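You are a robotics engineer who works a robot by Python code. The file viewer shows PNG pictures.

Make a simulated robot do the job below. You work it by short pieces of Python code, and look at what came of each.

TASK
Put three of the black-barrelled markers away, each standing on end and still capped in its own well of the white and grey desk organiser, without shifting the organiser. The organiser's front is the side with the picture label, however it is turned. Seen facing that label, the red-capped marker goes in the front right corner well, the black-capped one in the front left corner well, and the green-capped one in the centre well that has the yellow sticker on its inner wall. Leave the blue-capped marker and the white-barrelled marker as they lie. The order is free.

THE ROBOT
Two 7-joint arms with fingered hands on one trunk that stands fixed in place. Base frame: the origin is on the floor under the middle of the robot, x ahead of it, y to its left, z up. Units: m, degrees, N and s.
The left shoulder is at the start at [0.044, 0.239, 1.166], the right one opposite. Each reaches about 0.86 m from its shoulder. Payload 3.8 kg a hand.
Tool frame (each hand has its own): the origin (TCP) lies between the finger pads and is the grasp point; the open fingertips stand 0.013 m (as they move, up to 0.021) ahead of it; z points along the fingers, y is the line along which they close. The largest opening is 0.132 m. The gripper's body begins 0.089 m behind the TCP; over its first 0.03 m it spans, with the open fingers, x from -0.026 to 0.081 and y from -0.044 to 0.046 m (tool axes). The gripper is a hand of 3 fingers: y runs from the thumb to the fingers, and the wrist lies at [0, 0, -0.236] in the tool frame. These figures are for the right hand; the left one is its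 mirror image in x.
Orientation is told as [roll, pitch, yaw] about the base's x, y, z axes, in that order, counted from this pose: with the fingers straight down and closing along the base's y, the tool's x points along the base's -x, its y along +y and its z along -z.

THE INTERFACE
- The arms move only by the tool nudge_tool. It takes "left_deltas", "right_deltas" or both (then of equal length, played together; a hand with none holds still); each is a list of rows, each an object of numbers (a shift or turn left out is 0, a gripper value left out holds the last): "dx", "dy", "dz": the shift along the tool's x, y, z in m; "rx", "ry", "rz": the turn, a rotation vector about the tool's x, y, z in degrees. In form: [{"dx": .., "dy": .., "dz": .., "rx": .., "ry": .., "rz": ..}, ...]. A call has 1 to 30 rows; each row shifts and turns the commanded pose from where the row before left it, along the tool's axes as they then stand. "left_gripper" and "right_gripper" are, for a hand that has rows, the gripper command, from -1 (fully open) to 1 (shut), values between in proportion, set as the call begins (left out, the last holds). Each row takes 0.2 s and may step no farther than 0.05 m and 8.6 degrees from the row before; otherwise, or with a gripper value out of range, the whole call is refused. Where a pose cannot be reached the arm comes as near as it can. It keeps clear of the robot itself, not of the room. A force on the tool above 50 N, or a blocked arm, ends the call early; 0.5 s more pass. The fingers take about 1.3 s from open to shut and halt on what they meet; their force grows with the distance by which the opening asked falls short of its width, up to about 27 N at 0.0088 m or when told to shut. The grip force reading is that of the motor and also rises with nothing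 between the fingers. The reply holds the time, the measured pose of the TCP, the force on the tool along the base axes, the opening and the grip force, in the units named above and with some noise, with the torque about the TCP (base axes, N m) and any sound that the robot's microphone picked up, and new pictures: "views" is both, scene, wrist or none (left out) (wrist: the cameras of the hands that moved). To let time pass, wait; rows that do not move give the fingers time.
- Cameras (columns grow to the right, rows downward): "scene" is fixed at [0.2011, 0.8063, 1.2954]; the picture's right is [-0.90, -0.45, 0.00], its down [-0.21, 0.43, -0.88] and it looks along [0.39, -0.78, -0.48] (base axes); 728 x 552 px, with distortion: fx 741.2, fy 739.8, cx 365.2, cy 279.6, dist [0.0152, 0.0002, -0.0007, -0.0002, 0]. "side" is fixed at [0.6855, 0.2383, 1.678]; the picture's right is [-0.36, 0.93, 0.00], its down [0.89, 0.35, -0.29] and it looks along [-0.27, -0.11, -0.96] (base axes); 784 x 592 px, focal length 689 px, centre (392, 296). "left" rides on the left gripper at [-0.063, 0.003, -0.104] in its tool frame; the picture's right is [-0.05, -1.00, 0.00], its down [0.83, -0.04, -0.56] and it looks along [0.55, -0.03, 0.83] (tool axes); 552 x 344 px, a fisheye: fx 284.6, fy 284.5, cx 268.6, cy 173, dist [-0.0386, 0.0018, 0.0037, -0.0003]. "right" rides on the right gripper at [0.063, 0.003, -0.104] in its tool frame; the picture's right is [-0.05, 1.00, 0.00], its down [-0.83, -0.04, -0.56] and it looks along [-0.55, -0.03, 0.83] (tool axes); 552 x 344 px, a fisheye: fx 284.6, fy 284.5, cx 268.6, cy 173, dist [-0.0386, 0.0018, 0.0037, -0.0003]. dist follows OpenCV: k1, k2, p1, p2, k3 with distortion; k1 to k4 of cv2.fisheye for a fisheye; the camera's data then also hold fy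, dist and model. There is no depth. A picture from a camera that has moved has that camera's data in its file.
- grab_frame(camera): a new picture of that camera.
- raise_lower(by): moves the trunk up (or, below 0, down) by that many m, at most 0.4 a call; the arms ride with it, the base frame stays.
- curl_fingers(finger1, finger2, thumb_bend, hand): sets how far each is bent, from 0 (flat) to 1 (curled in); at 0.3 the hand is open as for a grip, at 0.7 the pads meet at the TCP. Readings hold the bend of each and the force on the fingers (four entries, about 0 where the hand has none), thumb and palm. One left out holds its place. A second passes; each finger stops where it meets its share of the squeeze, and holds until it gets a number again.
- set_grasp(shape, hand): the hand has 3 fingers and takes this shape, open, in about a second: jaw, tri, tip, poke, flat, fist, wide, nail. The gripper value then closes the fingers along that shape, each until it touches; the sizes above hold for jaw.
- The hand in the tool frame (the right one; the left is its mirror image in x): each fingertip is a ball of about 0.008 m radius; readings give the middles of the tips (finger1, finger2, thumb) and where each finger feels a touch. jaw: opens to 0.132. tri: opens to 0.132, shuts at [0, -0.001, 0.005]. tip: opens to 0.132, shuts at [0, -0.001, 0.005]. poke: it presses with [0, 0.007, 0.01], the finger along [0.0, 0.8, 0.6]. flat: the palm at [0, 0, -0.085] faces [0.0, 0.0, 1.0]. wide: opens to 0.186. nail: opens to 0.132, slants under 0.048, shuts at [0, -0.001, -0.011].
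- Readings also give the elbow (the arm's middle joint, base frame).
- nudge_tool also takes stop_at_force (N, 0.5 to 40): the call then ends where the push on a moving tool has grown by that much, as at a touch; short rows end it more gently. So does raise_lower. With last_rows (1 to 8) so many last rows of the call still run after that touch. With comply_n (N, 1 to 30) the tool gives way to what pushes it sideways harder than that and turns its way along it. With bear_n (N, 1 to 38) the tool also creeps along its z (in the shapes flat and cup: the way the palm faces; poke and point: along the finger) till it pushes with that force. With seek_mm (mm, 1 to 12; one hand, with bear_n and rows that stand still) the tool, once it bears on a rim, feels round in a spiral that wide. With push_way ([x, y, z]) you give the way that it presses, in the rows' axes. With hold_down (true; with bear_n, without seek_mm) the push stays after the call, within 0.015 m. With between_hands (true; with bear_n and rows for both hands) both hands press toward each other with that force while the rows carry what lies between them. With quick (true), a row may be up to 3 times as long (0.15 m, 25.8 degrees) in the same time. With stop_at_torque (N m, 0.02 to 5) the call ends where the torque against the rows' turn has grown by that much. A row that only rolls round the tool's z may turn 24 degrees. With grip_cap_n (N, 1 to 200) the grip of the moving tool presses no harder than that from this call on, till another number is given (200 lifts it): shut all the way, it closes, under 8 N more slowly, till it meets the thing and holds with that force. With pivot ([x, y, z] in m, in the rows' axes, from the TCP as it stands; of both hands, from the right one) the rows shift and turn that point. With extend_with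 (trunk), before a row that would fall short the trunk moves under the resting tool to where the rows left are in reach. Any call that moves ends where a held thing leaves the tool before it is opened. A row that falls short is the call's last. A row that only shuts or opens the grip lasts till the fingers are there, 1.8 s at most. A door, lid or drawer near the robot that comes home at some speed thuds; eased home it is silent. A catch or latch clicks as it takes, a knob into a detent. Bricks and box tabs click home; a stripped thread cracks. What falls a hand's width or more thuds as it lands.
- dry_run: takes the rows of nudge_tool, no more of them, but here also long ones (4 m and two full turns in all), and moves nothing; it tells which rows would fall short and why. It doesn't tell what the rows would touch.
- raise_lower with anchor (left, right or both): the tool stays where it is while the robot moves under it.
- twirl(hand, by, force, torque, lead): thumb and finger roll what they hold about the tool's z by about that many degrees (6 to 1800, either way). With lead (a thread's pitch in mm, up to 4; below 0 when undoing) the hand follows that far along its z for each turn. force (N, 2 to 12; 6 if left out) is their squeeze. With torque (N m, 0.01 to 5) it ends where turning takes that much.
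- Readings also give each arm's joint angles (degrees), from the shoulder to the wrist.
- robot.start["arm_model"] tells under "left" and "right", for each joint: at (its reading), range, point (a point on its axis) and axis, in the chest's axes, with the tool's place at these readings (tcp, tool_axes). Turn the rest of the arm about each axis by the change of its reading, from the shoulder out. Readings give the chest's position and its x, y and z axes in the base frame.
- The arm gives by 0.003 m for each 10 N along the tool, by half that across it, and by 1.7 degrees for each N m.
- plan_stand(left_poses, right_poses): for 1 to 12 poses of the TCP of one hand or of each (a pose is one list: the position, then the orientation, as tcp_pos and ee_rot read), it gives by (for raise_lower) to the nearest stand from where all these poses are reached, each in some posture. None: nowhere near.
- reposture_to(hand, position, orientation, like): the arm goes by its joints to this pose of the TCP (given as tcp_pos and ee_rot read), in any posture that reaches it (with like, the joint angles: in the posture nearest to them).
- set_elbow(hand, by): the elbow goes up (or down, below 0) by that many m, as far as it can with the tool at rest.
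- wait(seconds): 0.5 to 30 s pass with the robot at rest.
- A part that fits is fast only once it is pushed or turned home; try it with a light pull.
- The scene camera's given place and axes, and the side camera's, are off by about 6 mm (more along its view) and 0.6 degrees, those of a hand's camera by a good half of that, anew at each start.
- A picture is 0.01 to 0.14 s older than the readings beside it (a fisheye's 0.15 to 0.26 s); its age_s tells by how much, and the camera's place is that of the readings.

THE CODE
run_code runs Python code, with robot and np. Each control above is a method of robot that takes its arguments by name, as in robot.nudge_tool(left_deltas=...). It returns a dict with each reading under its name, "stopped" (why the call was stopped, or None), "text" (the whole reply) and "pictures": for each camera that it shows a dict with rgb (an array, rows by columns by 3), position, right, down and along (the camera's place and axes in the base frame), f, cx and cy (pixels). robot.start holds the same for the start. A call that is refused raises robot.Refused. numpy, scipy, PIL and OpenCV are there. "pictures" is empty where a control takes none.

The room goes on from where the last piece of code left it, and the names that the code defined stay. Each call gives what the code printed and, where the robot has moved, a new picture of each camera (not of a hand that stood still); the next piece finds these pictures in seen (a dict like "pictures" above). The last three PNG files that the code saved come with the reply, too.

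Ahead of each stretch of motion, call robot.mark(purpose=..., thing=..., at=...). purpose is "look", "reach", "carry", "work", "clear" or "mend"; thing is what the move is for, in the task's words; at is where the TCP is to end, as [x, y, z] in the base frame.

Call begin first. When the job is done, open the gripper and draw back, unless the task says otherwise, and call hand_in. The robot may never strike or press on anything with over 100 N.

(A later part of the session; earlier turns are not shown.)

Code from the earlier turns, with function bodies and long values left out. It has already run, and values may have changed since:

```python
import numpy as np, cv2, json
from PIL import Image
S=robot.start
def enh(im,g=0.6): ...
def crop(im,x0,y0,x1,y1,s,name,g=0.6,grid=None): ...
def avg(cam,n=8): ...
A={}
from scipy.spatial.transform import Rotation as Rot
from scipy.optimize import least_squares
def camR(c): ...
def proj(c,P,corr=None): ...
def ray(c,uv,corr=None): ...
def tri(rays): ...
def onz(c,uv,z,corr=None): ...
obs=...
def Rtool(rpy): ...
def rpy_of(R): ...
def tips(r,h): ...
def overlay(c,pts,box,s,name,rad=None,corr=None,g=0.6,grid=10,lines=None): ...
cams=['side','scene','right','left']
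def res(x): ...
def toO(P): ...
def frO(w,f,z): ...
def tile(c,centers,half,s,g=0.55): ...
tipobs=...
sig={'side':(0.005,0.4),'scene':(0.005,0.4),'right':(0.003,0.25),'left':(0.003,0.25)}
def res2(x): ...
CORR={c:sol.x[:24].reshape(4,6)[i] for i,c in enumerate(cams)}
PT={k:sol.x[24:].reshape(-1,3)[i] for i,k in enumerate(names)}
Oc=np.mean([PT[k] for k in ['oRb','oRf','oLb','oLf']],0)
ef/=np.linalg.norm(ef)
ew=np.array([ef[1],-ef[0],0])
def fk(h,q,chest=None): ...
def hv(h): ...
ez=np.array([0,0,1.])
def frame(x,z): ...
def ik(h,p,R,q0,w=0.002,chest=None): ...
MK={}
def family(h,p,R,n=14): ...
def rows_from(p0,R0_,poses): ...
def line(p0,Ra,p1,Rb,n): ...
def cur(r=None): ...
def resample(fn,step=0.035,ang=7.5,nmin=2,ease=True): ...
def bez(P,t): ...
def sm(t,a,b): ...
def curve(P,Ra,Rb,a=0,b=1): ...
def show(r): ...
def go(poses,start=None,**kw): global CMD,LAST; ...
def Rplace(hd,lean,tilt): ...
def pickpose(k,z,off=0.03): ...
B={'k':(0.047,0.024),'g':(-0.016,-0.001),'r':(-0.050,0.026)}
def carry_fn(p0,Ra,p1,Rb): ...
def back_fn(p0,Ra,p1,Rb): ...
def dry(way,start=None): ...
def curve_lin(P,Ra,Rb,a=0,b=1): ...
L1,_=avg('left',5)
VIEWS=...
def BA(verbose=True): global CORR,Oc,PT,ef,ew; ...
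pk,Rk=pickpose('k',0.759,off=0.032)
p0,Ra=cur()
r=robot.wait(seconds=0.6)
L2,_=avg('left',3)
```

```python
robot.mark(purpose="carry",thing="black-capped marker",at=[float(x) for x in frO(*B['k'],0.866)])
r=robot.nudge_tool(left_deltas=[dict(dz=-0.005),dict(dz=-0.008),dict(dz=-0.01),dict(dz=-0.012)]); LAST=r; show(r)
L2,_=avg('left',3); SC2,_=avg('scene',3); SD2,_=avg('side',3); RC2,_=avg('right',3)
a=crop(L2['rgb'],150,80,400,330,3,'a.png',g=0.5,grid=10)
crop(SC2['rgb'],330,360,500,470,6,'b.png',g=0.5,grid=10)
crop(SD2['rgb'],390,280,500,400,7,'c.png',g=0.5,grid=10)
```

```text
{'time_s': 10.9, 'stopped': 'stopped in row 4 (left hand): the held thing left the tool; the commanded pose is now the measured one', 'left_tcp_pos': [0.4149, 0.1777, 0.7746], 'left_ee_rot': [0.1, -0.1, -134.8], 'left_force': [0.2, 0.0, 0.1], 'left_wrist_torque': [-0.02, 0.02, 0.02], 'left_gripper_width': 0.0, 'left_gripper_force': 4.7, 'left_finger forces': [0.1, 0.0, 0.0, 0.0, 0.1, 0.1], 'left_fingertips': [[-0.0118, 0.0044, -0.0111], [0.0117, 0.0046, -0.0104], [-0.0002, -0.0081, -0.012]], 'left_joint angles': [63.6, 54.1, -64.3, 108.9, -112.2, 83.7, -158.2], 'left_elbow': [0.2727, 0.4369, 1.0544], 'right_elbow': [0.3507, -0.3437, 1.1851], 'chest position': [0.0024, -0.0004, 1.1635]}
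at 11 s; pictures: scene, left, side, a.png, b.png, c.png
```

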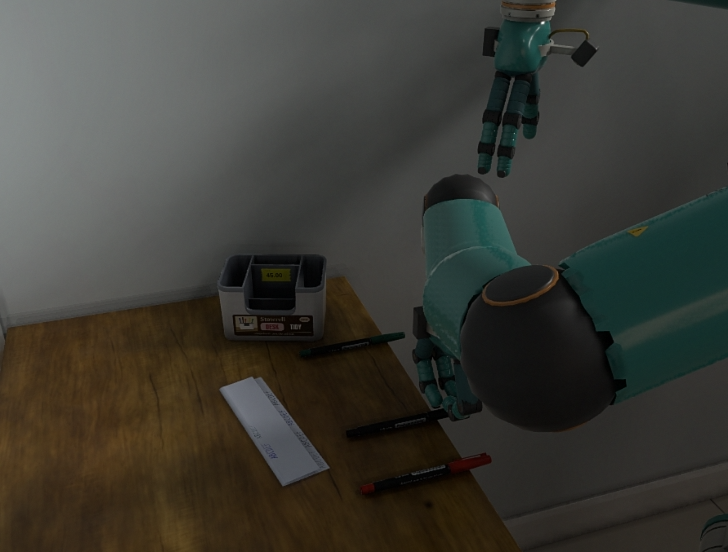

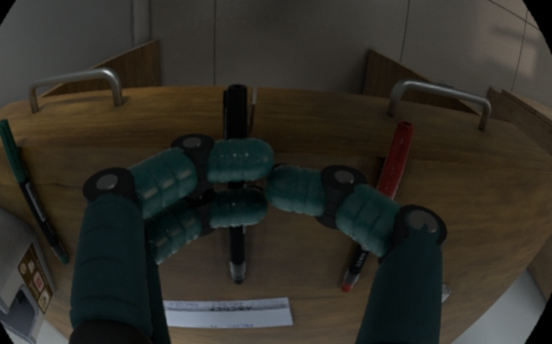

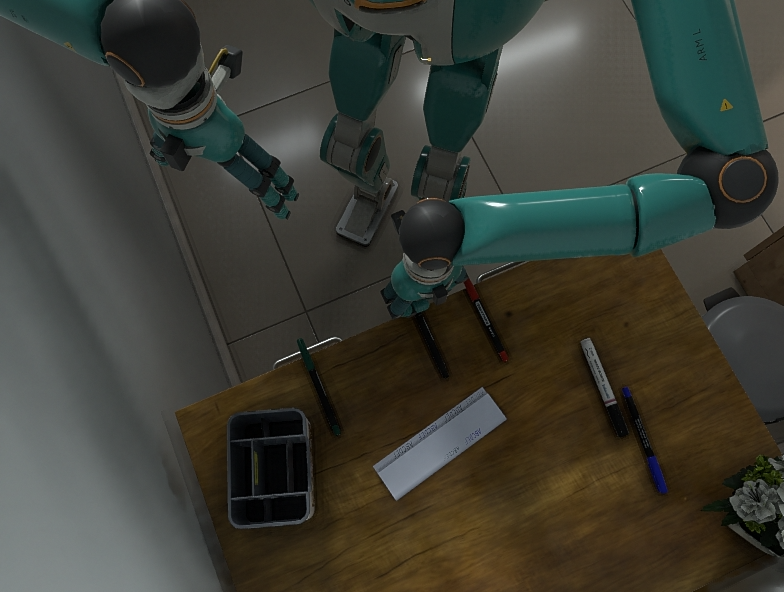

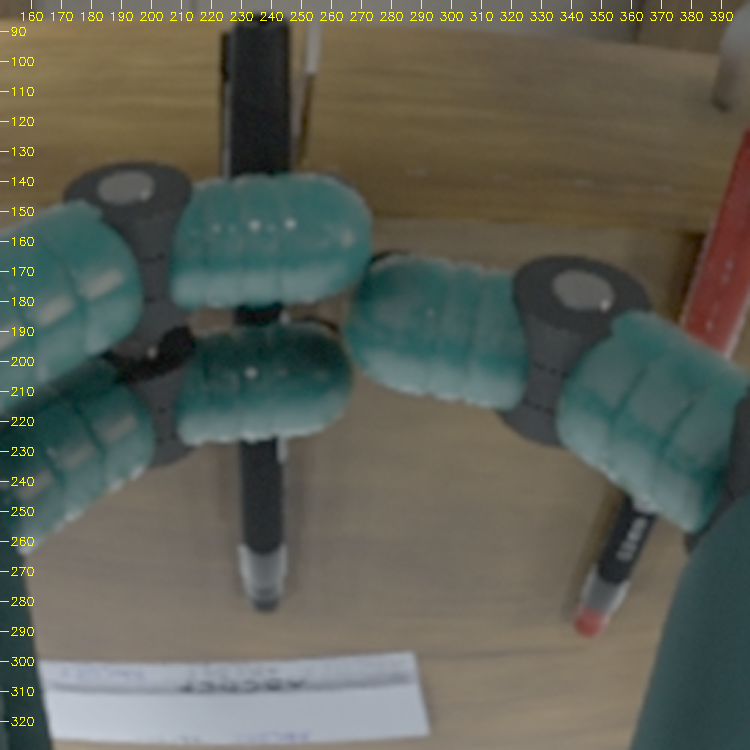

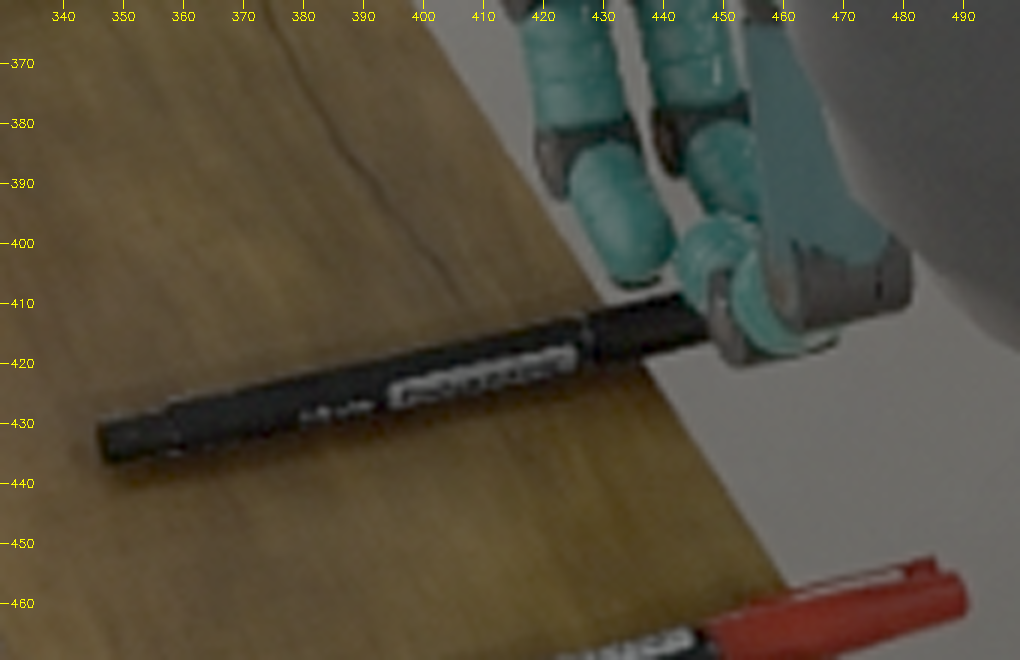

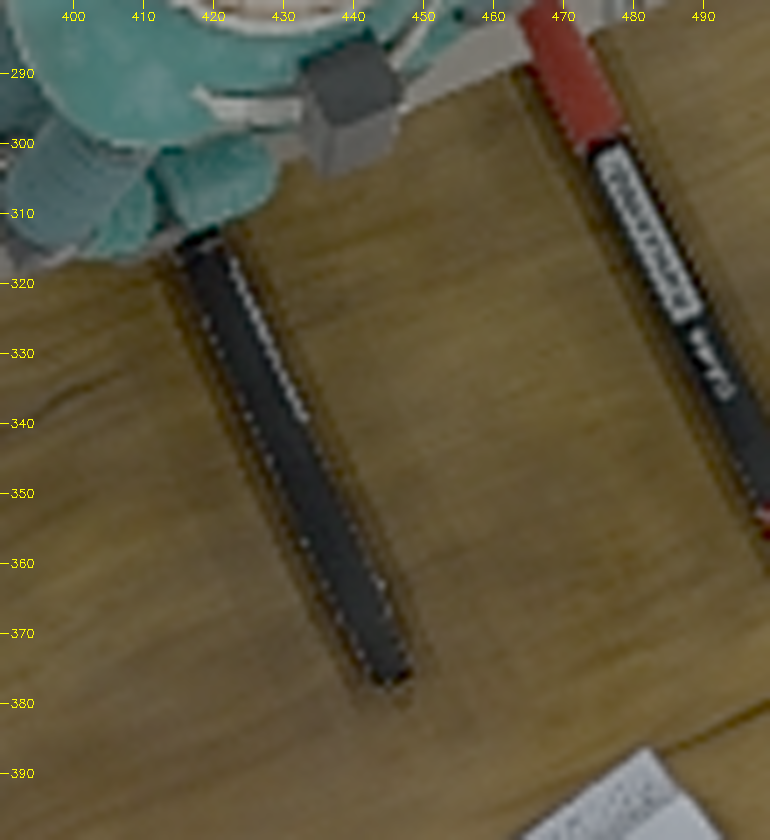

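```python
a=crop(L2['rgb'],200,70,280,150,6,'a.png',g=0.45,grid=10)
b=crop(L2['rgb'],200,220,280,300,6,'a.png',g=0.45,grid=10)
Image.fromarray(np.hstack([a,b])).save('a.png')
crop(RC2['rgb'],400,0,520,125,7,'b.png',g=0.5,grid=10)
zc=0.7562
print(onz(SD2,(445.2,377),zc,CORR['side']),onz(SC2,(346.3,433.2),zc,CORR['scene']),onz(L2,(237.7,280.5),zc,CORR['left']),onz(L2,(237,86.5),zc,CORR['left']))
```

```text
[0.50486755 0.2445039  0.7562    ] [0.50461621 0.24544979 0.7562    ] [0.51054616 0.24953252 0.7562    ] [0.4061477  0.14782072 0.7562    ]
at 11 s; pictures: a.png, b.png
```

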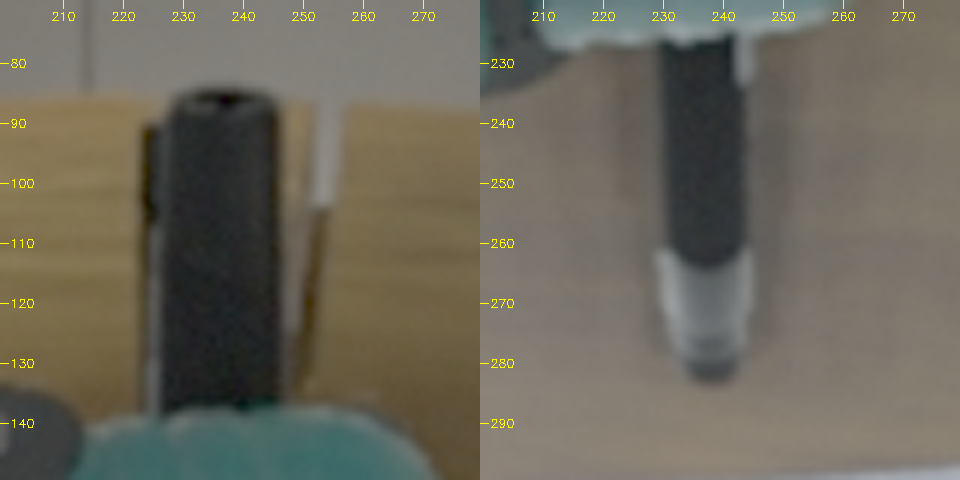

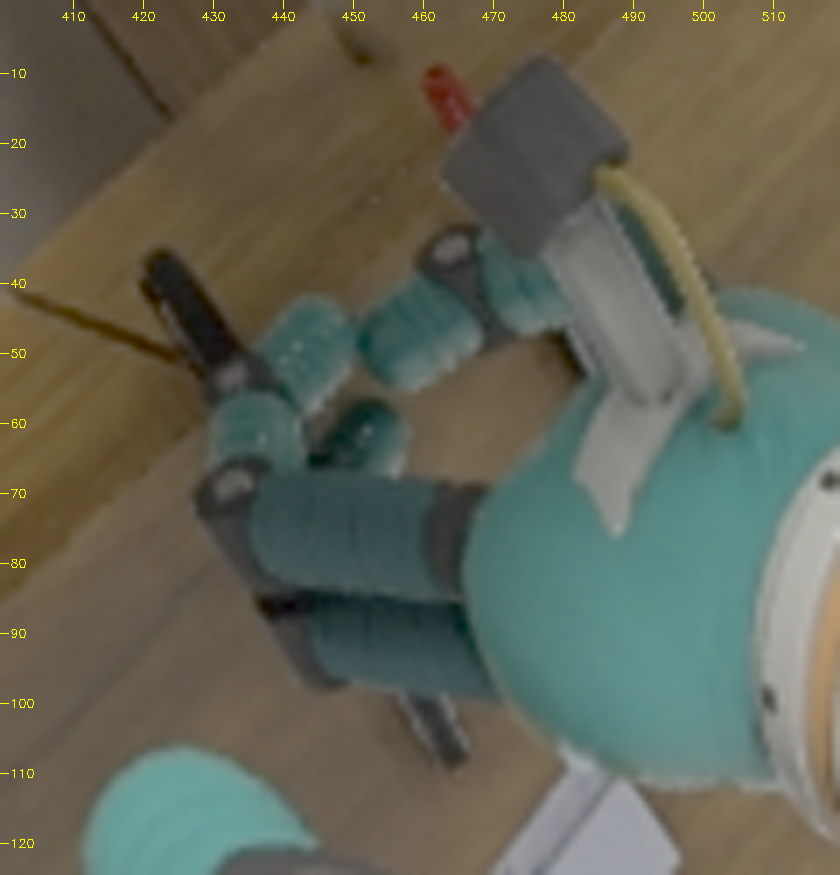

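```python
print(L2['position'],cur()[0],L2['age_s'])
r=robot.grab_frame(camera='left'); print(r.keys()); L3=r['pictures']['left']; print(L3['position'])
L3,_=avg('left',4)
overlay(L3,[PT[k] for k in ['rcap','rtail','p1','p2','gcap','gtail']]+list(tips(LAST,'left')),(0,60,460,344),3,'a.png',corr=CORR['left'],g=0.5,grid=20)
print(onz(RC2,(422,36.3),0.757,CORR['right']),onz(RC2,(464.3,107.8),zc,CORR['right']))
```

```text
[0.375  0.1311 0.8797] [0.4149 0.1777 0.7746] 0.187
dict_keys(['stopped', 'text', 'taken', 'pictures'])
[0.375  0.1311 0.8797]
[0.40354051 0.14571519 0.757     ] [0.50414236 0.24422861 0.7562    ]
at 11 s; pictures: a.png
```

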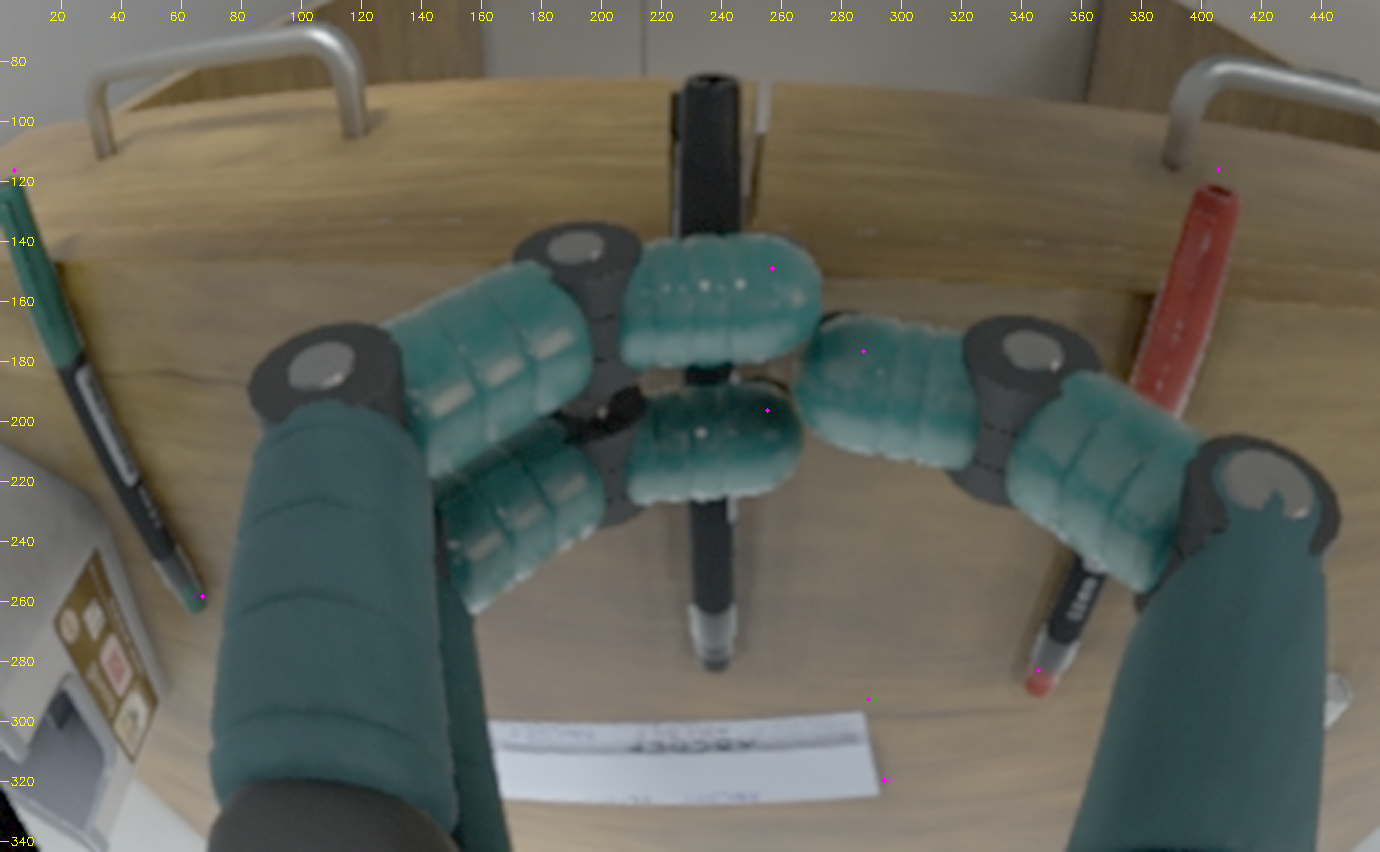

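```python
def mount(h):
    r=S; R=Rtool(r[h+'_ee_rot']); return np.array([-0.063 if h=='left' else 0.063,0.003,-0.104]), camR(A[h])@R
MT={h:mount(h) for h in ['left','right']}
print(MT['left'][1].round(4),(camR(L3)@Rtool(LAST['left_ee_rot'])).round(4))
def toolcam(h,c):
    d=dict(c); d['position']=MT[h][0]; d['right'],d['down'],d['along']=MT[h][1]; return d
TC={h:toolcam(h,A[h]) for h in MT}
ST={}
def addstate(n,h,p,rpy,c=None):
    R=Rtool(rpy); ST[n]=dict(h=h,p=np.array(p),R=R,pc=None if c is None else np.array(c['position'])-R@MT[h][0],e=np.zeros(6))
addstate('l0','left',S['left_tcp_pos'],S['left_ee_rot'],A['left']); addstate('r0','right',S['right_tcp_pos'],S['right_ee_rot'],A['right'])
addstate('l1','left',[0.4145,0.1751,0.8012],[-0.1,-0.1,-135.5],L1); addstate('l3','left',LAST['left_tcp_pos'],LAST['left_ee_rot'],L3)
ft={'l0':np.array(S['left_fingertips']),'r0':np.array(S['right_fingertips']),'l1':np.array([[-0.012,0.0222,-0.0091],[0.0114,0.0233,-0.0096],[0.0001,-0.0236,-0.0124]]),'l3':np.array(LAST['left_fingertips'])}
# observations: (camera, state of camera or None, kind, key, uv)
OB=[]
stof={'left':'l0','right':'r0','side':None,'scene':None}
for k,o in obs.items():
    for c,uv in o.items(): OB.append((c,stof[c],'pt',k,uv))
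for c,o in tipobs.items():
    for j,uv in o.items():
        s='l0' if j<3 else 'r0'; OB.append((c,stof[c],'tool',(s,ft[s][j%3]),uv))
for k,uv in VIEWS['L1']['pts'].items(): OB.append(('left','l1','pt',k,uv))
for v,c,s in [('L1','left','l1'),('SC1','scene',None),('RC1','right','r0')]:
    for j,(P,uv) in enumerate(VIEWS[v]['known']): OB.append((c,s,'tool',('l1',ft['l1'][j]),uv))
PT['k2cap']=np.array([0.4035,0.1457,0.757]); PT['k2tail']=np.array([0.5045,0.2447,0.756])
for k,uv in dict(rcap=(404.5,122.7),rtail=(345.3,289.3),p1=(287.5,296.7),p2=(292.7,324.7),gtail=(66,262.3),k2cap=(237,86.3),k2tail=(237.7,280.8)).items(): OB.append(('left','l3','pt',k,uv))
for j,uv in enumerate([(253.5,157.5),(249.5,204.7),(286.5,186.3)]): OB.append(('left','l3','tool',('l3',ft['l3'][j]),uv))
OB+=[('side',None,'pt','k2tail',(445.2,377)),('scene',None,'pt','k2tail',(346.3,433.2)),('right','r0','pt','k2tail',(464.3,107.8)),('right','r0','pt','k2cap',(422,36.3))]
def spose(n,e=None):
    s=ST[n]; e=s['e'] if e is None else e; return s['p']+e[:3],Rot.from_rotvec(e[3:]).as_matrix()@s['R']
def BA2(verbose=False):
    global CORR,PT,Oc,ef,ew,DESK
    names=list(PT); sn=list(ST); nP=len(names); groups={}
    for o in OB: groups.setdefault((o[0],o[1]),[]).append(o)
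    def unpack(x): return x[:24].reshape(4,6),x[24:24+3*nP].reshape(-1,3),x[24+3*nP:].reshape(-1,6)
    def f(x,pr=False):
        C,P,E=unpack(x); out=[]; po={n:spose(n,E[i]) for i,n in enumerate(sn)}
        for i,c in enumerate(cams): out+=list(C[i,:3]/sig[c][0])+list(np.degrees(C[i,3:])/sig[c][1])
        for i,n in enumerate(sn):
            out+=list(E[i,:3]/0.0012)+list(np.degrees(E[i,3:])/0.15)
            if ST[n]['pc'] is not None: out+=list((po[n][0]-ST[n]['pc'])/0.0015)
        for (c,s),os_ in groups.items():
            X=np.array([P[names.index(o[3])] if o[2]=='pt' else po[o[3][0]][0]+po[o[3][0]][1]@o[3][1] for o in os_])
            cam=A[c]
            if s: X=(X-po[s][0])@po[s][1]; cam=TC[c]
            e=proj(cam,X,C[cams.index(c)])-np.array([o[4] for o in os_])
            sg=np.hypot(0.45,np.array([0.0004 if o[2]=='pt' else 0.0007 for o in os_])*cam['f']/np.linalg.norm(X-cam['position'],axis=1))[:,None]
            out+=list((e/sg).ravel())
            if pr: print(c,s,[(o[3] if o[2]=='pt' else 't'+o[3][0],a) for o,a in zip(os_,e.round(1).tolist())])
        for grp in (['gtail','ktail','rtail','btail','k2tail'],['knot','knot2','p1','p3'],['oRb','oRf','oLb','oLf']):
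            zs=np.array([P[names.index(k)][2] for k in grp]); out+=list((zs-zs.mean())/0.0007)
        return np.array(out)
    x0=np.r_[np.concatenate([CORR[c] for c in cams]),np.concatenate([PT[k] for k in names]),np.concatenate([ST[n]['e'] for n in sn])]
    s=least_squares(f,x0,loss='soft_l1',x_scale=1e-3,max_nfev=30); C,P,E=unpack(s.x)
    CORR={c:C[i] for i,c in enumerate(cams)}; PT={k:P[i] for i,k in enumerate(names)}
    for i,n in enumerate(sn): ST[n]['e']=E[i]; print(n,'true-read',(E[i,:3]*1000).round(1),np.degrees(E[i,3:]).round(2),'cam-read',None if ST[n]['pc'] is None else ((ST[n]['pc']-ST[n]['p'])*1000).round(1))
    if verbose: f(s.x,True)
    for c in cams: print(c,(CORR[c][:3]*1000).round(1),np.degrees(CORR[c][3:]).round(2))
    Oc=np.mean([PT[k] for k in ['oRb','oRf','oLb','oLf']],0)
    ef=(PT['oRf']+PT['oLf']-PT['oRb']-PT['oLb']); ef[2]=0; ef/=np.linalg.norm(ef); ew=np.array([ef[1],-ef[0],0])
    DESK=np.mean([PT[k][2] for k in ['knot','knot2','p1','p3']]); print('Oc',Oc.round(4),'desk',DESK.round(4))
    for k,n in [('k','k2'),('r','r'),('g','g')]:
        a,b=PT[n+'cap'],PT[n+'tail']; u=b-a; L=np.linalg.norm(u); u[2]=0; u/=np.linalg.norm(u)
        MK[k]=dict(cap=a,u=u,L=L); print(k,a.round(4),b.round(4),round(L,4),np.degrees(np.arctan2(u[1],u[0])).round(1))
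BA2(True)
```

```text
[[-5.440e-02 -9.985e-01  3.000e-04]
 [ 8.298e-01 -4.540e-02 -5.562e-01]
 [ 5.554e-01 -3.000e-02  8.311e-01]] [[-0.0511 -0.9987 -0.0017]
 [ 0.8305 -0.0415 -0.5555]
 [ 0.5547 -0.0298  0.8315]]
l0 true-read [ 0.6  0.8 -0.9] [0.08 0.15 0.01] cam-read [ 1.6  1.2 -1.8]
r0 true-read [-0.5 -0.6 -0.5] [-0.02 -0.08  0.07] cam-read [-0.7  0.1 -1.3]
l1 true-read [0.3 0.7 0.5] [-0.   -0.01 -0.03] cam-read [ 0.2 -0.3 -0.7]
l3 true-read [ 0.7 -0.2 -0.5] [-0.09  0.08 -0.05] cam-read [ 2.4 -0.   1. ]
side None [('gcap', [-0.7, -0.1]), ('gtail', [0.2, -0.1]), ('kcap', [-0.1, 0.1]), ('ktail', [0.4, 0.2]), ('rcap', [-0.4, 0.2]), ('rtail', [0.5, -0.6]), ('knot', [0.2, 0.1]), ('knot2', [0.1, -0.0]), ('p1', [-0.3, 0.1]), ('p2', [-0.1, 0.1]), ('p3', [-0.2, -0.1]), ('p4', [-0.0, -0.0]), ('wtail', [-0.1, -0.2]), ('btail', [-0.3, 0.1]), ('oRb', [0.0, 0.0]), ('oRf', [-0.3, 0.2]), ('oLb', [0.0, 0.1]), ('oLf', [-0.1, 0.0]), ('oRm', [0.4, 0.1]), ('oLm', [0.1, -0.1]), ('tr0', [-0.5, -0.2]), ('tr0', [-0.0, 0.2]), ('tl0', [-0.3, -1.2]), ('tl0', [0.4, 0.1]), ('tr0', [0.8, -0.2]), ('k2tail', [0.4, 0.1])]
scene None [('gcap', [0.2, 0.4]), ('gtail', [-0.3, -0.1]), ('kcap', [-0.2, -0.0]), ('ktail', [0.0, -0.2]), ('rcap', [-0.3, 0.1]), ('rtail', [-0.3, -0.2]), ('knot', [0.5, -0.0]), ('p1', [0.2, 0.4]), ('p2', [-0.1, -0.3]), ('p3', [-0.1, 0.3]), ('p4', [-0.0, 0.0]), ('oRb', [0.2, 0.1]), ('oRf', [0.0, 0.1]), ('oLb', [0.2, -0.4]), ('oLf', [0.1, 0.2]), ('oRm', [0.1, -0.2]), ('oLm', [-0.1, -0.0]), ('tl0', [-1.5, 0.7]), ('tl0', [0.6, 0.2]), ('tl0', [0.7, -0.9]), ('tr0', [-0.5, -0.3]), ('tr0', [-0.2, 0.4]), ('tl1', [-0.1, -0.6]), ('tl1', [-0.2, -0.5]), ('tl1', [0.6, 0.4]), ('k2tail', [0.1, 0.0])]
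right r0 [('gcap', [0.5, 0.3]), ('gtail', [-0.1, -0.1]), ('kcap', [0.1, 0.3]), ('ktail', [-0.2, -0.6]), ('rcap', [-0.0, 0.3]), ('rtail', [0.3, -0.5]), ('knot', [0.4, 0.1]), ('p1', [-0.1, -0.0]), ('p2', [0.1, 0.2]), ('wtail', [-0.4, 0.5]), ('btail', [0.4, -0.0]), ('oRb', [0.0, 0.4]), ('oRf', [0.1, -0.4]), ('oLb', [0.2, -0.1]), ('oLf', [0.1, 0.2]), ('oRm', [-0.3, 0.0]), ('oLm', [-0.1, -0.0]), ('tr0', [1.4, 0.6]), ('tr0', [-0.8, 0.3]), ('tr0', [-0.1, -0.8]), ('tl1', [-1.5, -0.4]), ('tl1', [-1.0, 0.3]), ('tl1', [-0.1, -1.3]), ('k2tail', [0.1, 0.3]), ('k2cap', [-0.1, -0.3])]
left l0 [('kcap', [-0.1, 0.4]), ('rcap', [-0.0, 0.2]), ('knot', [0.3, -0.4]), ('knot2', [0.1, -0.1]), ('wtail', [-0.2, 0.2]), ('btail', [-0.1, 0.1]), ('tl0', [0.1, 0.3]), ('tl0', [1.8, 2.7]), ('tl0', [1.4, 3.5])]
left l1 [('kcap', [0.1, -0.4]), ('ktail', [-0.2, 0.1]), ('rcap', [0.1, -0.8]), ('rtail', [-0.2, 0.3]), ('tl1', [-1.1, -1.2]), ('tl1', [-2.6, -2.2]), ('tl1', [1.5, 1.4])]
left l3 [('rcap', [0.6, 0.3]), ('rtail', [-0.4, -0.5]), ('p1', [0.0, 0.6]), ('p2', [0.3, -0.5]), ('gtail', [-0.1, -0.1]), ('k2cap', [-0.1, 0.3]), ('k2tail', [-0.2, -0.5]), ('tl3', [0.2, -0.0]), ('tl3', [2.8, -0.7]), ('tl3', [-2.0, -1.4])]
side [ 0.1 -4.  -9.3] [0.21 0.11 0.11]
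scene [-0.4 -2.9  8.8] [0.02 0.15 0.11]
right [-0.5  2.3  2. ] [ 0.36 -0.05 -0.14]
left [ 1.6 -3.4 -1.4] [ 0.04  0.11 -0.35]
Oc [0.7    0.0813 0.8335] desk 0.751
k [0.4035 0.1461 0.7564] [0.5053 0.2452 0.7559] 0.1421 44.2
r [0.3526 0.213  0.7563] [0.4537 0.3141 0.7556] 0.143 45.0
g [0.5287 0.0371 0.7569] [0.6311 0.1372 0.7557] 0.1432 44.4
at 11 s; pictures: none, as the robot has not moved
```

```python
def grasp(k,s0,rho=22,zt=0.005,back=0.0):
    u=MK[k]['u']; side=np.array([u[1],-u[0],0]); R=frame(u,-ez*np.cos(np.radians(rho))+side*np.sin(np.radians(rho)))
    m=MK[k]['cap']+s0*u; m[2]=0.7563
    return m-(zt+back)*R[:,2]+0.001*R[:,1],R
pg,Rg=grasp('k',0.022); pp,_=grasp('k',0.022,back=0.028)
robot.mark(purpose="mend",thing="black-capped marker",at=[float(x) for x in pg])
p0,Ra=spose('l3')
up=pp+[0,0,0.028]; Ru=grasp('k',0.022,rho=8)[1]
path=resample(curve_lin([p0,p0+[0,0,0.02],up],Ra,Ru),step=0.02,nmin=3)
path2=resample(curve_lin([up,pp],Ru,Rg,0,0.9),step=0.01,ang=4,nmin=5)
d=dry(path+path2+[(pg,Rg)],(p0,Ra)); print(d,len(path),len(path2),up,pp,pg)
if d.startswith('every'):
    go(path,(p0,Ra))
    r=robot.set_grasp(shape='jaw',hand='left'); LAST=r
    go(path2,CMD,left_gripper=0.62,grip_cap_n=200)
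    print(CMD[0],rpy_of(CMD[1]))
```

```text
every row is in reach 4 6 [0.41133634 0.16961078 0.81527167] [0.41133634 0.16961078 0.78727167] [0.41865305 0.16209517 0.76131053]
{'time_s': 12.0, 'stopped': None, 'left_tcp_pos': [0.4129, 0.1694, 0.8148], 'left_ee_rot': [7.9, 0.4, -136.0], 'left_force': [-0.4, -0.2, 0.0], 'left_wrist_torque': [0.0, 0.03, -0.04], 'left_gripper_width': 0.0, 'left_gripper_force': 6.1, 'left_finger forces': [0.0, 0.0, 0.1, 0.0, 0.0, 0.1], 'left_fingertips': [[-0.012, 0.0034, -0.0119], [0.0127, 0.0034, -0.0121], [-0.0008, -0.0053, -0.0134]], 'left_joint angles': [62.8, 59.8, -60.4, 118.5, -112.8, 80.3, -155.9], 'left_elbow': [0.2581, 0.4599, 1.0705], 'right_elbow': [0.3507, -0.3437, 1.1851], 'chest position': [0.0021, -0.0004, 1.1636]}
{'time_s': 14.8, 'stopped': None, 'left_tcp_pos': [0.4104, 0.1681, 0.7867], 'left_ee_rot': [21.9, 0.3, -135.9], 'left_force': [0.4, 0.4, -0.1], 'left_wrist_torque': [0.01, 0.0, 0.03], 'left_gripper_width': 0.0394, 'left_gripper_force': 0.1, 'left_finger forces': [0.0, 0.0, 0.0, 0.0, 0.1, 0.0], 'left_fingertips': [[-0.0122, 0.0233, 0.0053], [0.0116, 0.0228, 0.0059], [0.0008, -0.0348, 0.005]], 'left_joint angles': [51.3, 65.0, -58.6, 123.4, -125.3, 62.9, -155.6], 'left_elbow': [0.2126, 0.4941, 1.0568], 'right_elbow': [0.3507, -0.3437, 1.1851], 'chest position': [0.0022, -0.0005, 1.1636]}
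[0.41133634 0.16961078 0.78727167] [  22.            0.         -135.76829782]
at 15 s; pictures: scene, left, side
```

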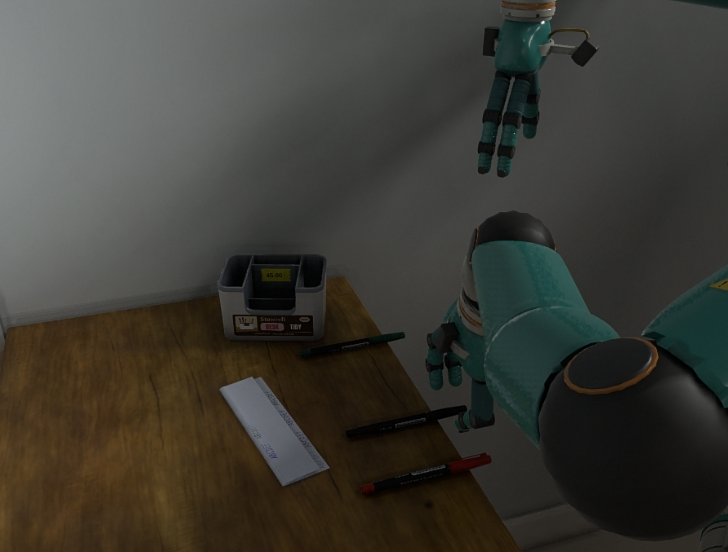

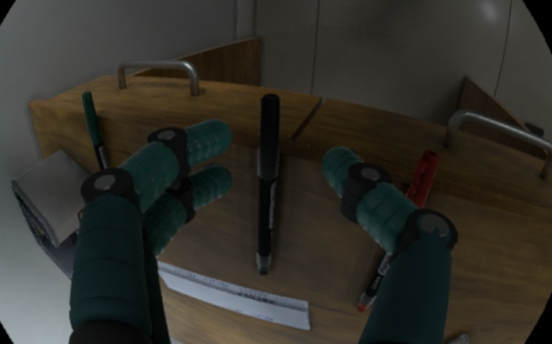

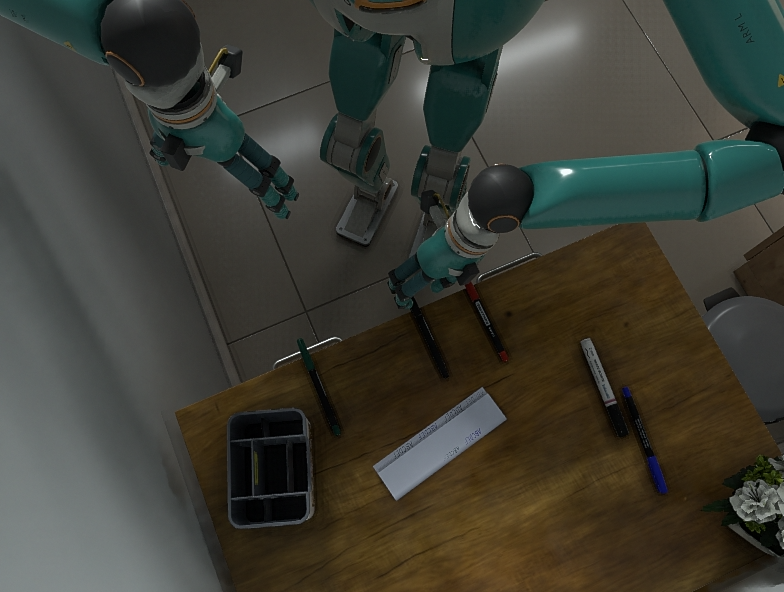

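```python
L4,_=avg('left',4); SC4,_=avg('scene',3); RC4,_=avg('right',3)
crop(L4['rgb'],70,80,470,300,3,'a.png',g=0.5,grid=10)
crop(SC4['rgb'],410,310,510,450,8,'b.png',g=0.45,grid=10)
crop(RC4['rgb'],400,0,530,110,8,'c.png',g=0.5,grid=10)
def onx(uv,x):
    o,d=ray(TC['left'],uv,CORR['left']); return o+d*(x-o[0])/d[0]
```

```text
at 15 s; pictures: a.png, b.png, c.png
```

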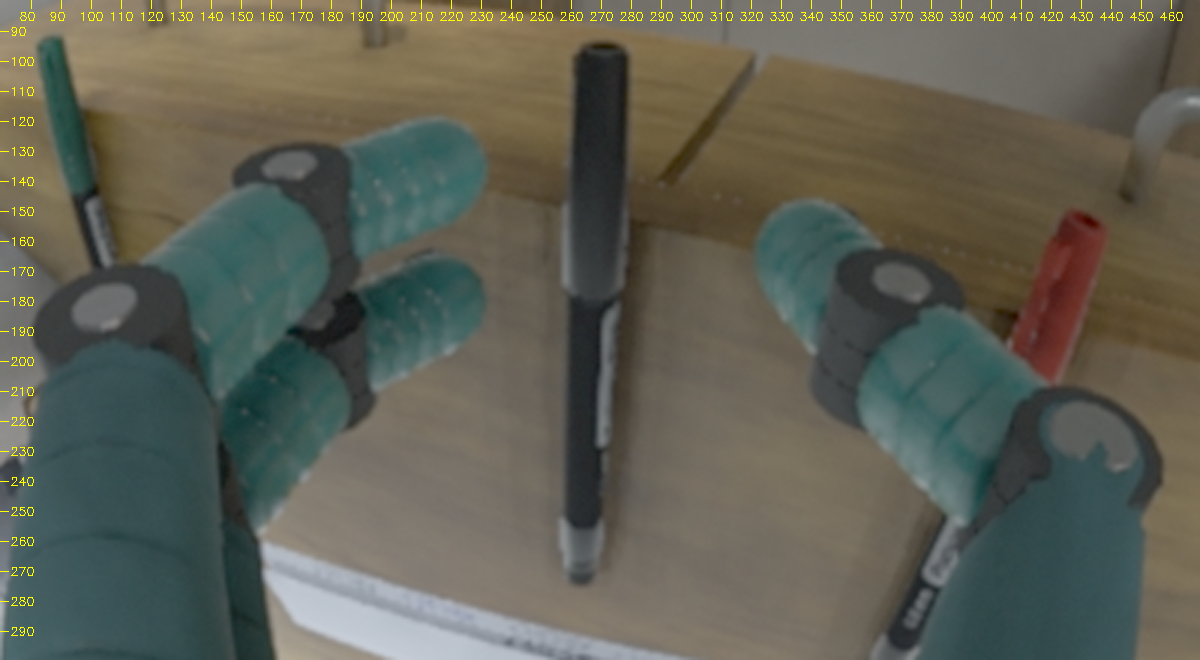

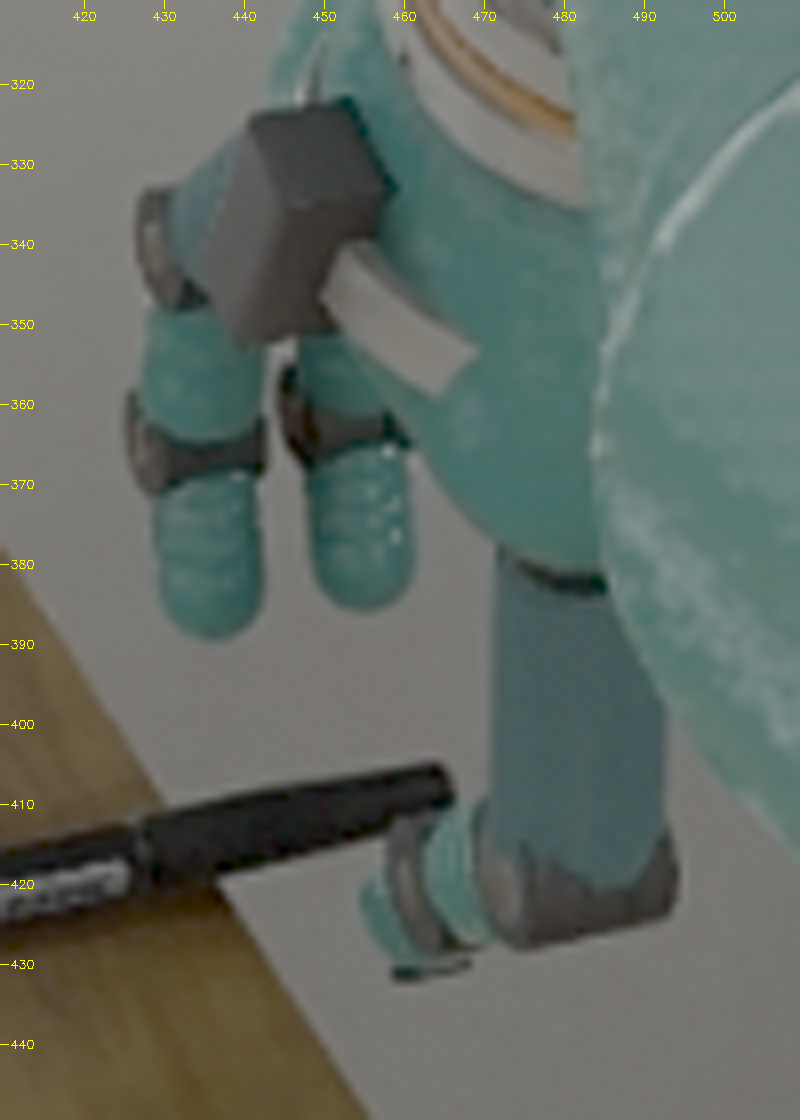

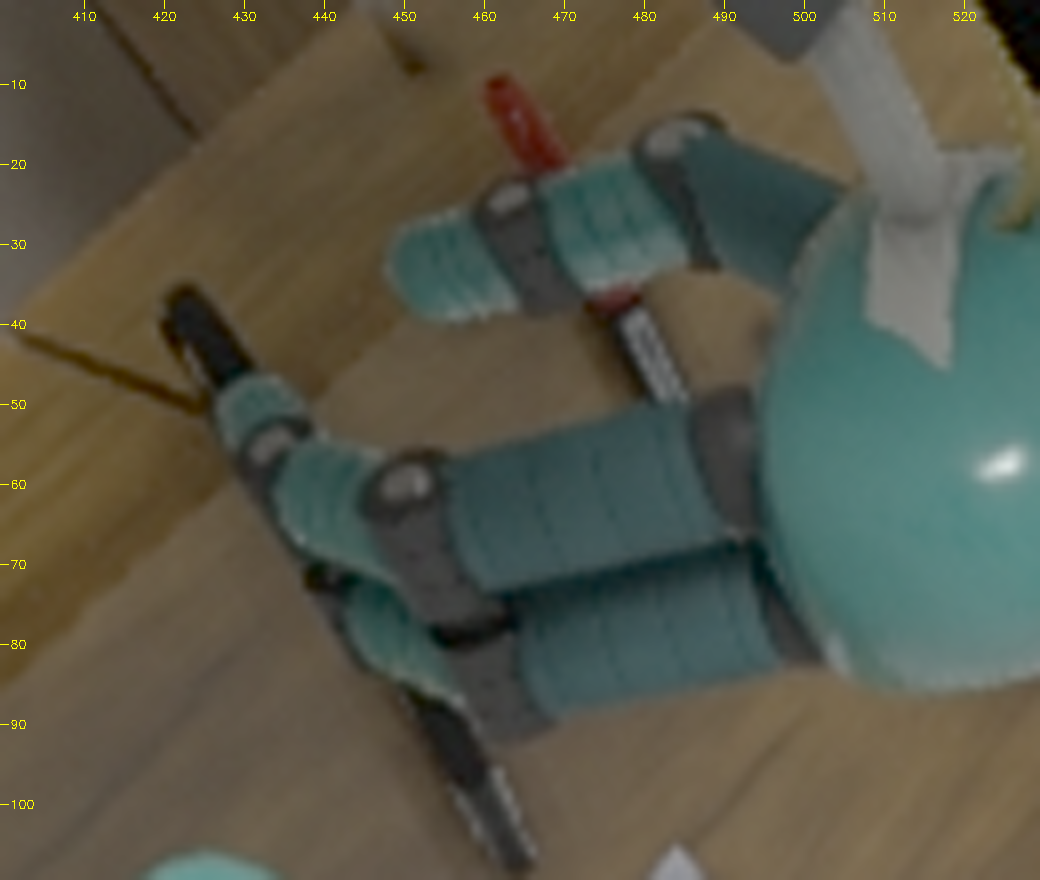

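```python
print('now f1: tip',onx((213.5,136.5),-0.012).round(4),'dip',onx((166,134.5),-0.0225).round(4),'pip',onx((104,181.5),-0.024).round(4))
print('now th: tip',onx((339,164.5),0).round(4),'dip',onx((369.5,174),-0.0115).round(4),'pip',onx((433,225),-0.013).round(4))
print('nail f1: tip',onx((209.3,154),-0.012).round(4),'dip',onx((148,143),-0.0225).round(4),'pip',onx((73,191),-0.024).round(4))
print('nail th: tip',onx((321,186),0).round(4),'dip',onx((378,177),-0.0115).round(4),'pip',onx((443,227),-0.013).round(4))
print('open f1: tip',onx((110.5,134.5),-0.012).round(4),'dip',onx((89.5,141.5),-0.0225).round(4),'pip',onx((70,190),-0.024).round(4))
print('open th: tip',onx((414.7,168),0).round(4),'dip',onx((433,177),-0.0115).round(4),'pip',onx((440,226),-0.013).round(4))
print(LAST['left_bend'])
```

```text
now f1: tip [-0.012   0.0225  0.005 ] dip [-0.0225  0.0364 -0.0148] pip [-0.024   0.0455 -0.047 ]
now th: tip [ 0.     -0.0345  0.0058] dip [-0.0115 -0.0392 -0.0188] pip [-0.013  -0.0528 -0.0487]
nail f1: tip [-0.012   0.0216 -0.01  ] dip [-0.0225  0.0411 -0.0215] pip [-0.024   0.054  -0.0523]
nail th: tip [ 0.     -0.0231 -0.0116] dip [-0.0115 -0.0422 -0.0206] pip [-0.013  -0.0565 -0.0499]
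open f1: tip [-0.012   0.0747  0.0063] dip [-0.0225  0.0678 -0.0204] pip [-0.024   0.0554 -0.052 ]
open th: tip [ 0.     -0.0763  0.0062] dip [-0.0115 -0.0694 -0.019 ] pip [-0.013  -0.0554 -0.0494]
[0.61, 0.61, 0.55]
at 15 s; pictures: none, as the robot has not moved
```

```python
addstate('l4','left',LAST['left_tcp_pos'],LAST['left_ee_rot'],L4); ft['l4']=np.array(LAST['left_fingertips'])
for k,uv in dict(rcap=(430,153.5),gcap=(86.3,92.8),k2cap=(270.2,95.3),k2tail=(262.7,271.5)).items(): OB.append(('left','l4','pt',k,uv))
for j,uv in enumerate([(213.5,136.5),(214.5,180),(339,164.5)]): OB.append(('left','l4','tool',('l4',ft['l4'][j]),uv))
for j,uv in enumerate([(454.8,379.5),(435.7,383),(461.7,422.5)]): OB.append(('scene',None,'tool',('l4',ft['l4'][j]),uv))
OB+=[('scene',None,'pt','k2cap',(465.5,408)),('right','r0','tool',('l4',ft['l4'][2]),(454,33))]
BA2()
p,R=spose('l4'); print('true-cmd',(p-CMD[0]).round(4))
for k in ['k2cap','k2tail']: print(k,(R.T@(PT[k]-p)).round(4))
def hray(uv,st):
    p,R=st; o,d=ray(TC['left'],uv,CORR['left']); return p+R@o,R@d
def honz(uv,z,st): o,d=hray(uv,st); return o+d*(z-o[2])/d[2]
for uv in [(245,146.5),(300,158.5)]: e=honz(uv,DESK,(p,R)); print('edge',e.round(4),(e-MK['k']['cap'])@MK['k']['u'],(e-MK['r']['cap'])@MK['r']['u'],(e-MK['g']['cap'])@MK['g']['u'])
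```

```text
l0 true-read [ 0.5  0.7 -0.9] [0.07 0.18 0.01] cam-read [ 1.6  1.2 -1.8]
r0 true-read [-0.6 -0.9 -0.5] [-0.03 -0.08  0.07] cam-read [-0.7  0.1 -1.3]
l1 true-read [0.  0.5 0.3] [-0.01 -0.   -0.03] cam-read [ 0.2 -0.3 -0.7]
l3 true-read [ 0.4 -0.4 -0.8] [-0.09  0.12 -0.04] cam-read [ 2.4 -0.   1. ]
l4 true-read [1.1 0.5 0.4] [-0.01 -0.03 -0.  ] cam-read [ 0.9 -0.3  0.1]
side [-0.2 -4.1 -9.7] [0.21 0.1  0.11]
scene [-0.6 -3.2  7.8] [0.05 0.13 0.15]
right [-0.5  2.3  2.1] [ 0.34 -0.05 -0.14]
left [ 1.7 -3.4 -1.6] [ 0.03  0.14 -0.34]
Oc [0.7    0.0811 0.8331] desk 0.7506
k [0.4033 0.1457 0.756 ] [0.5051 0.2452 0.7555] 0.1423 44.3
r [0.3523 0.2129 0.7561] [0.4534 0.3141 0.7552] 0.143 45.0
g [0.5285 0.0368 0.756 ] [0.631  0.137  0.7553] 0.1434 44.4
true-cmd [ 0.0002 -0.001  -0.0002]
k2cap [-0.022  -0.0017  0.0327]
k2tail [ 0.1203 -0.0027  0.0337]
edge [0.4403 0.1589 0.7506] 0.03570684749582061 0.023982108242373214 0.02236588001926931
edge [0.4163 0.1826 0.7506] 0.035050458276013524 0.023741320510290296 0.021737174498002575
at 15 s; pictures: none, as the robot has not moved
```

```python
r=robot.nudge_tool(left_deltas=[dict(dz=0.010),dict(dz=0.011),dict(dz=0.0075)],stop_at_force=3); LAST=r; show(r); print(r['left_bend'])
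CMD=(CMD[0]+0.0285*CMD[1][:,2],CMD[1])
L5,_=avg('left',4); SC5,_=avg('scene',3)
pT,RT=spose('l4'); pT=pT+0.0285*RT[:,2]
pts=[RT.T@(PT[k]-pT) for k in ['k2cap','k2tail','rcap']]+[np.array(t) for t in r['left_fingertips']]
c=dict(TC['left']); c['rgb']=L5['rgb']
overlay(c,pts,(150,90,480,330),3,'a.png',corr=CORR['left'],g=0.5)
crop(SC5['rgb'],400,330,500,460,8,'b.png',g=0.45,grid=10)
```

```text
{'time_s': 16.5, 'stopped': None, 'left_tcp_pos': [0.4183, 0.1615, 0.7605], 'left_ee_rot': [21.8, 0.2, -135.9], 'left_force': [0.0, -0.5, -1.3], 'left_wrist_torque': [0.01, 0.0, 0.02], 'left_gripper_width': 0.0247, 'left_gripper_force': 0.1, 'left_finger forces': [0.1, 0.1, 0.0, 0.1, 0.0, 0.0], 'left_fingertips': [[-0.0118, 0.0198, 0.0047], [0.012, 0.0201, 0.0049], [0.0, -0.022, 0.0042]], 'left_joint angles': [50.3, 61.5, -60.4, 119.0, -128.2, 61.2, -156.5], 'left_elbow': [0.218, 0.4822, 1.0392], 'right_elbow': [0.3507, -0.3437, 1.1851], 'chest position': [0.0022, -0.0005, 1.1635]}
[0.62, 0.63, 0.63]
at 16 s; pictures: scene, left, side, a.png, b.png
```

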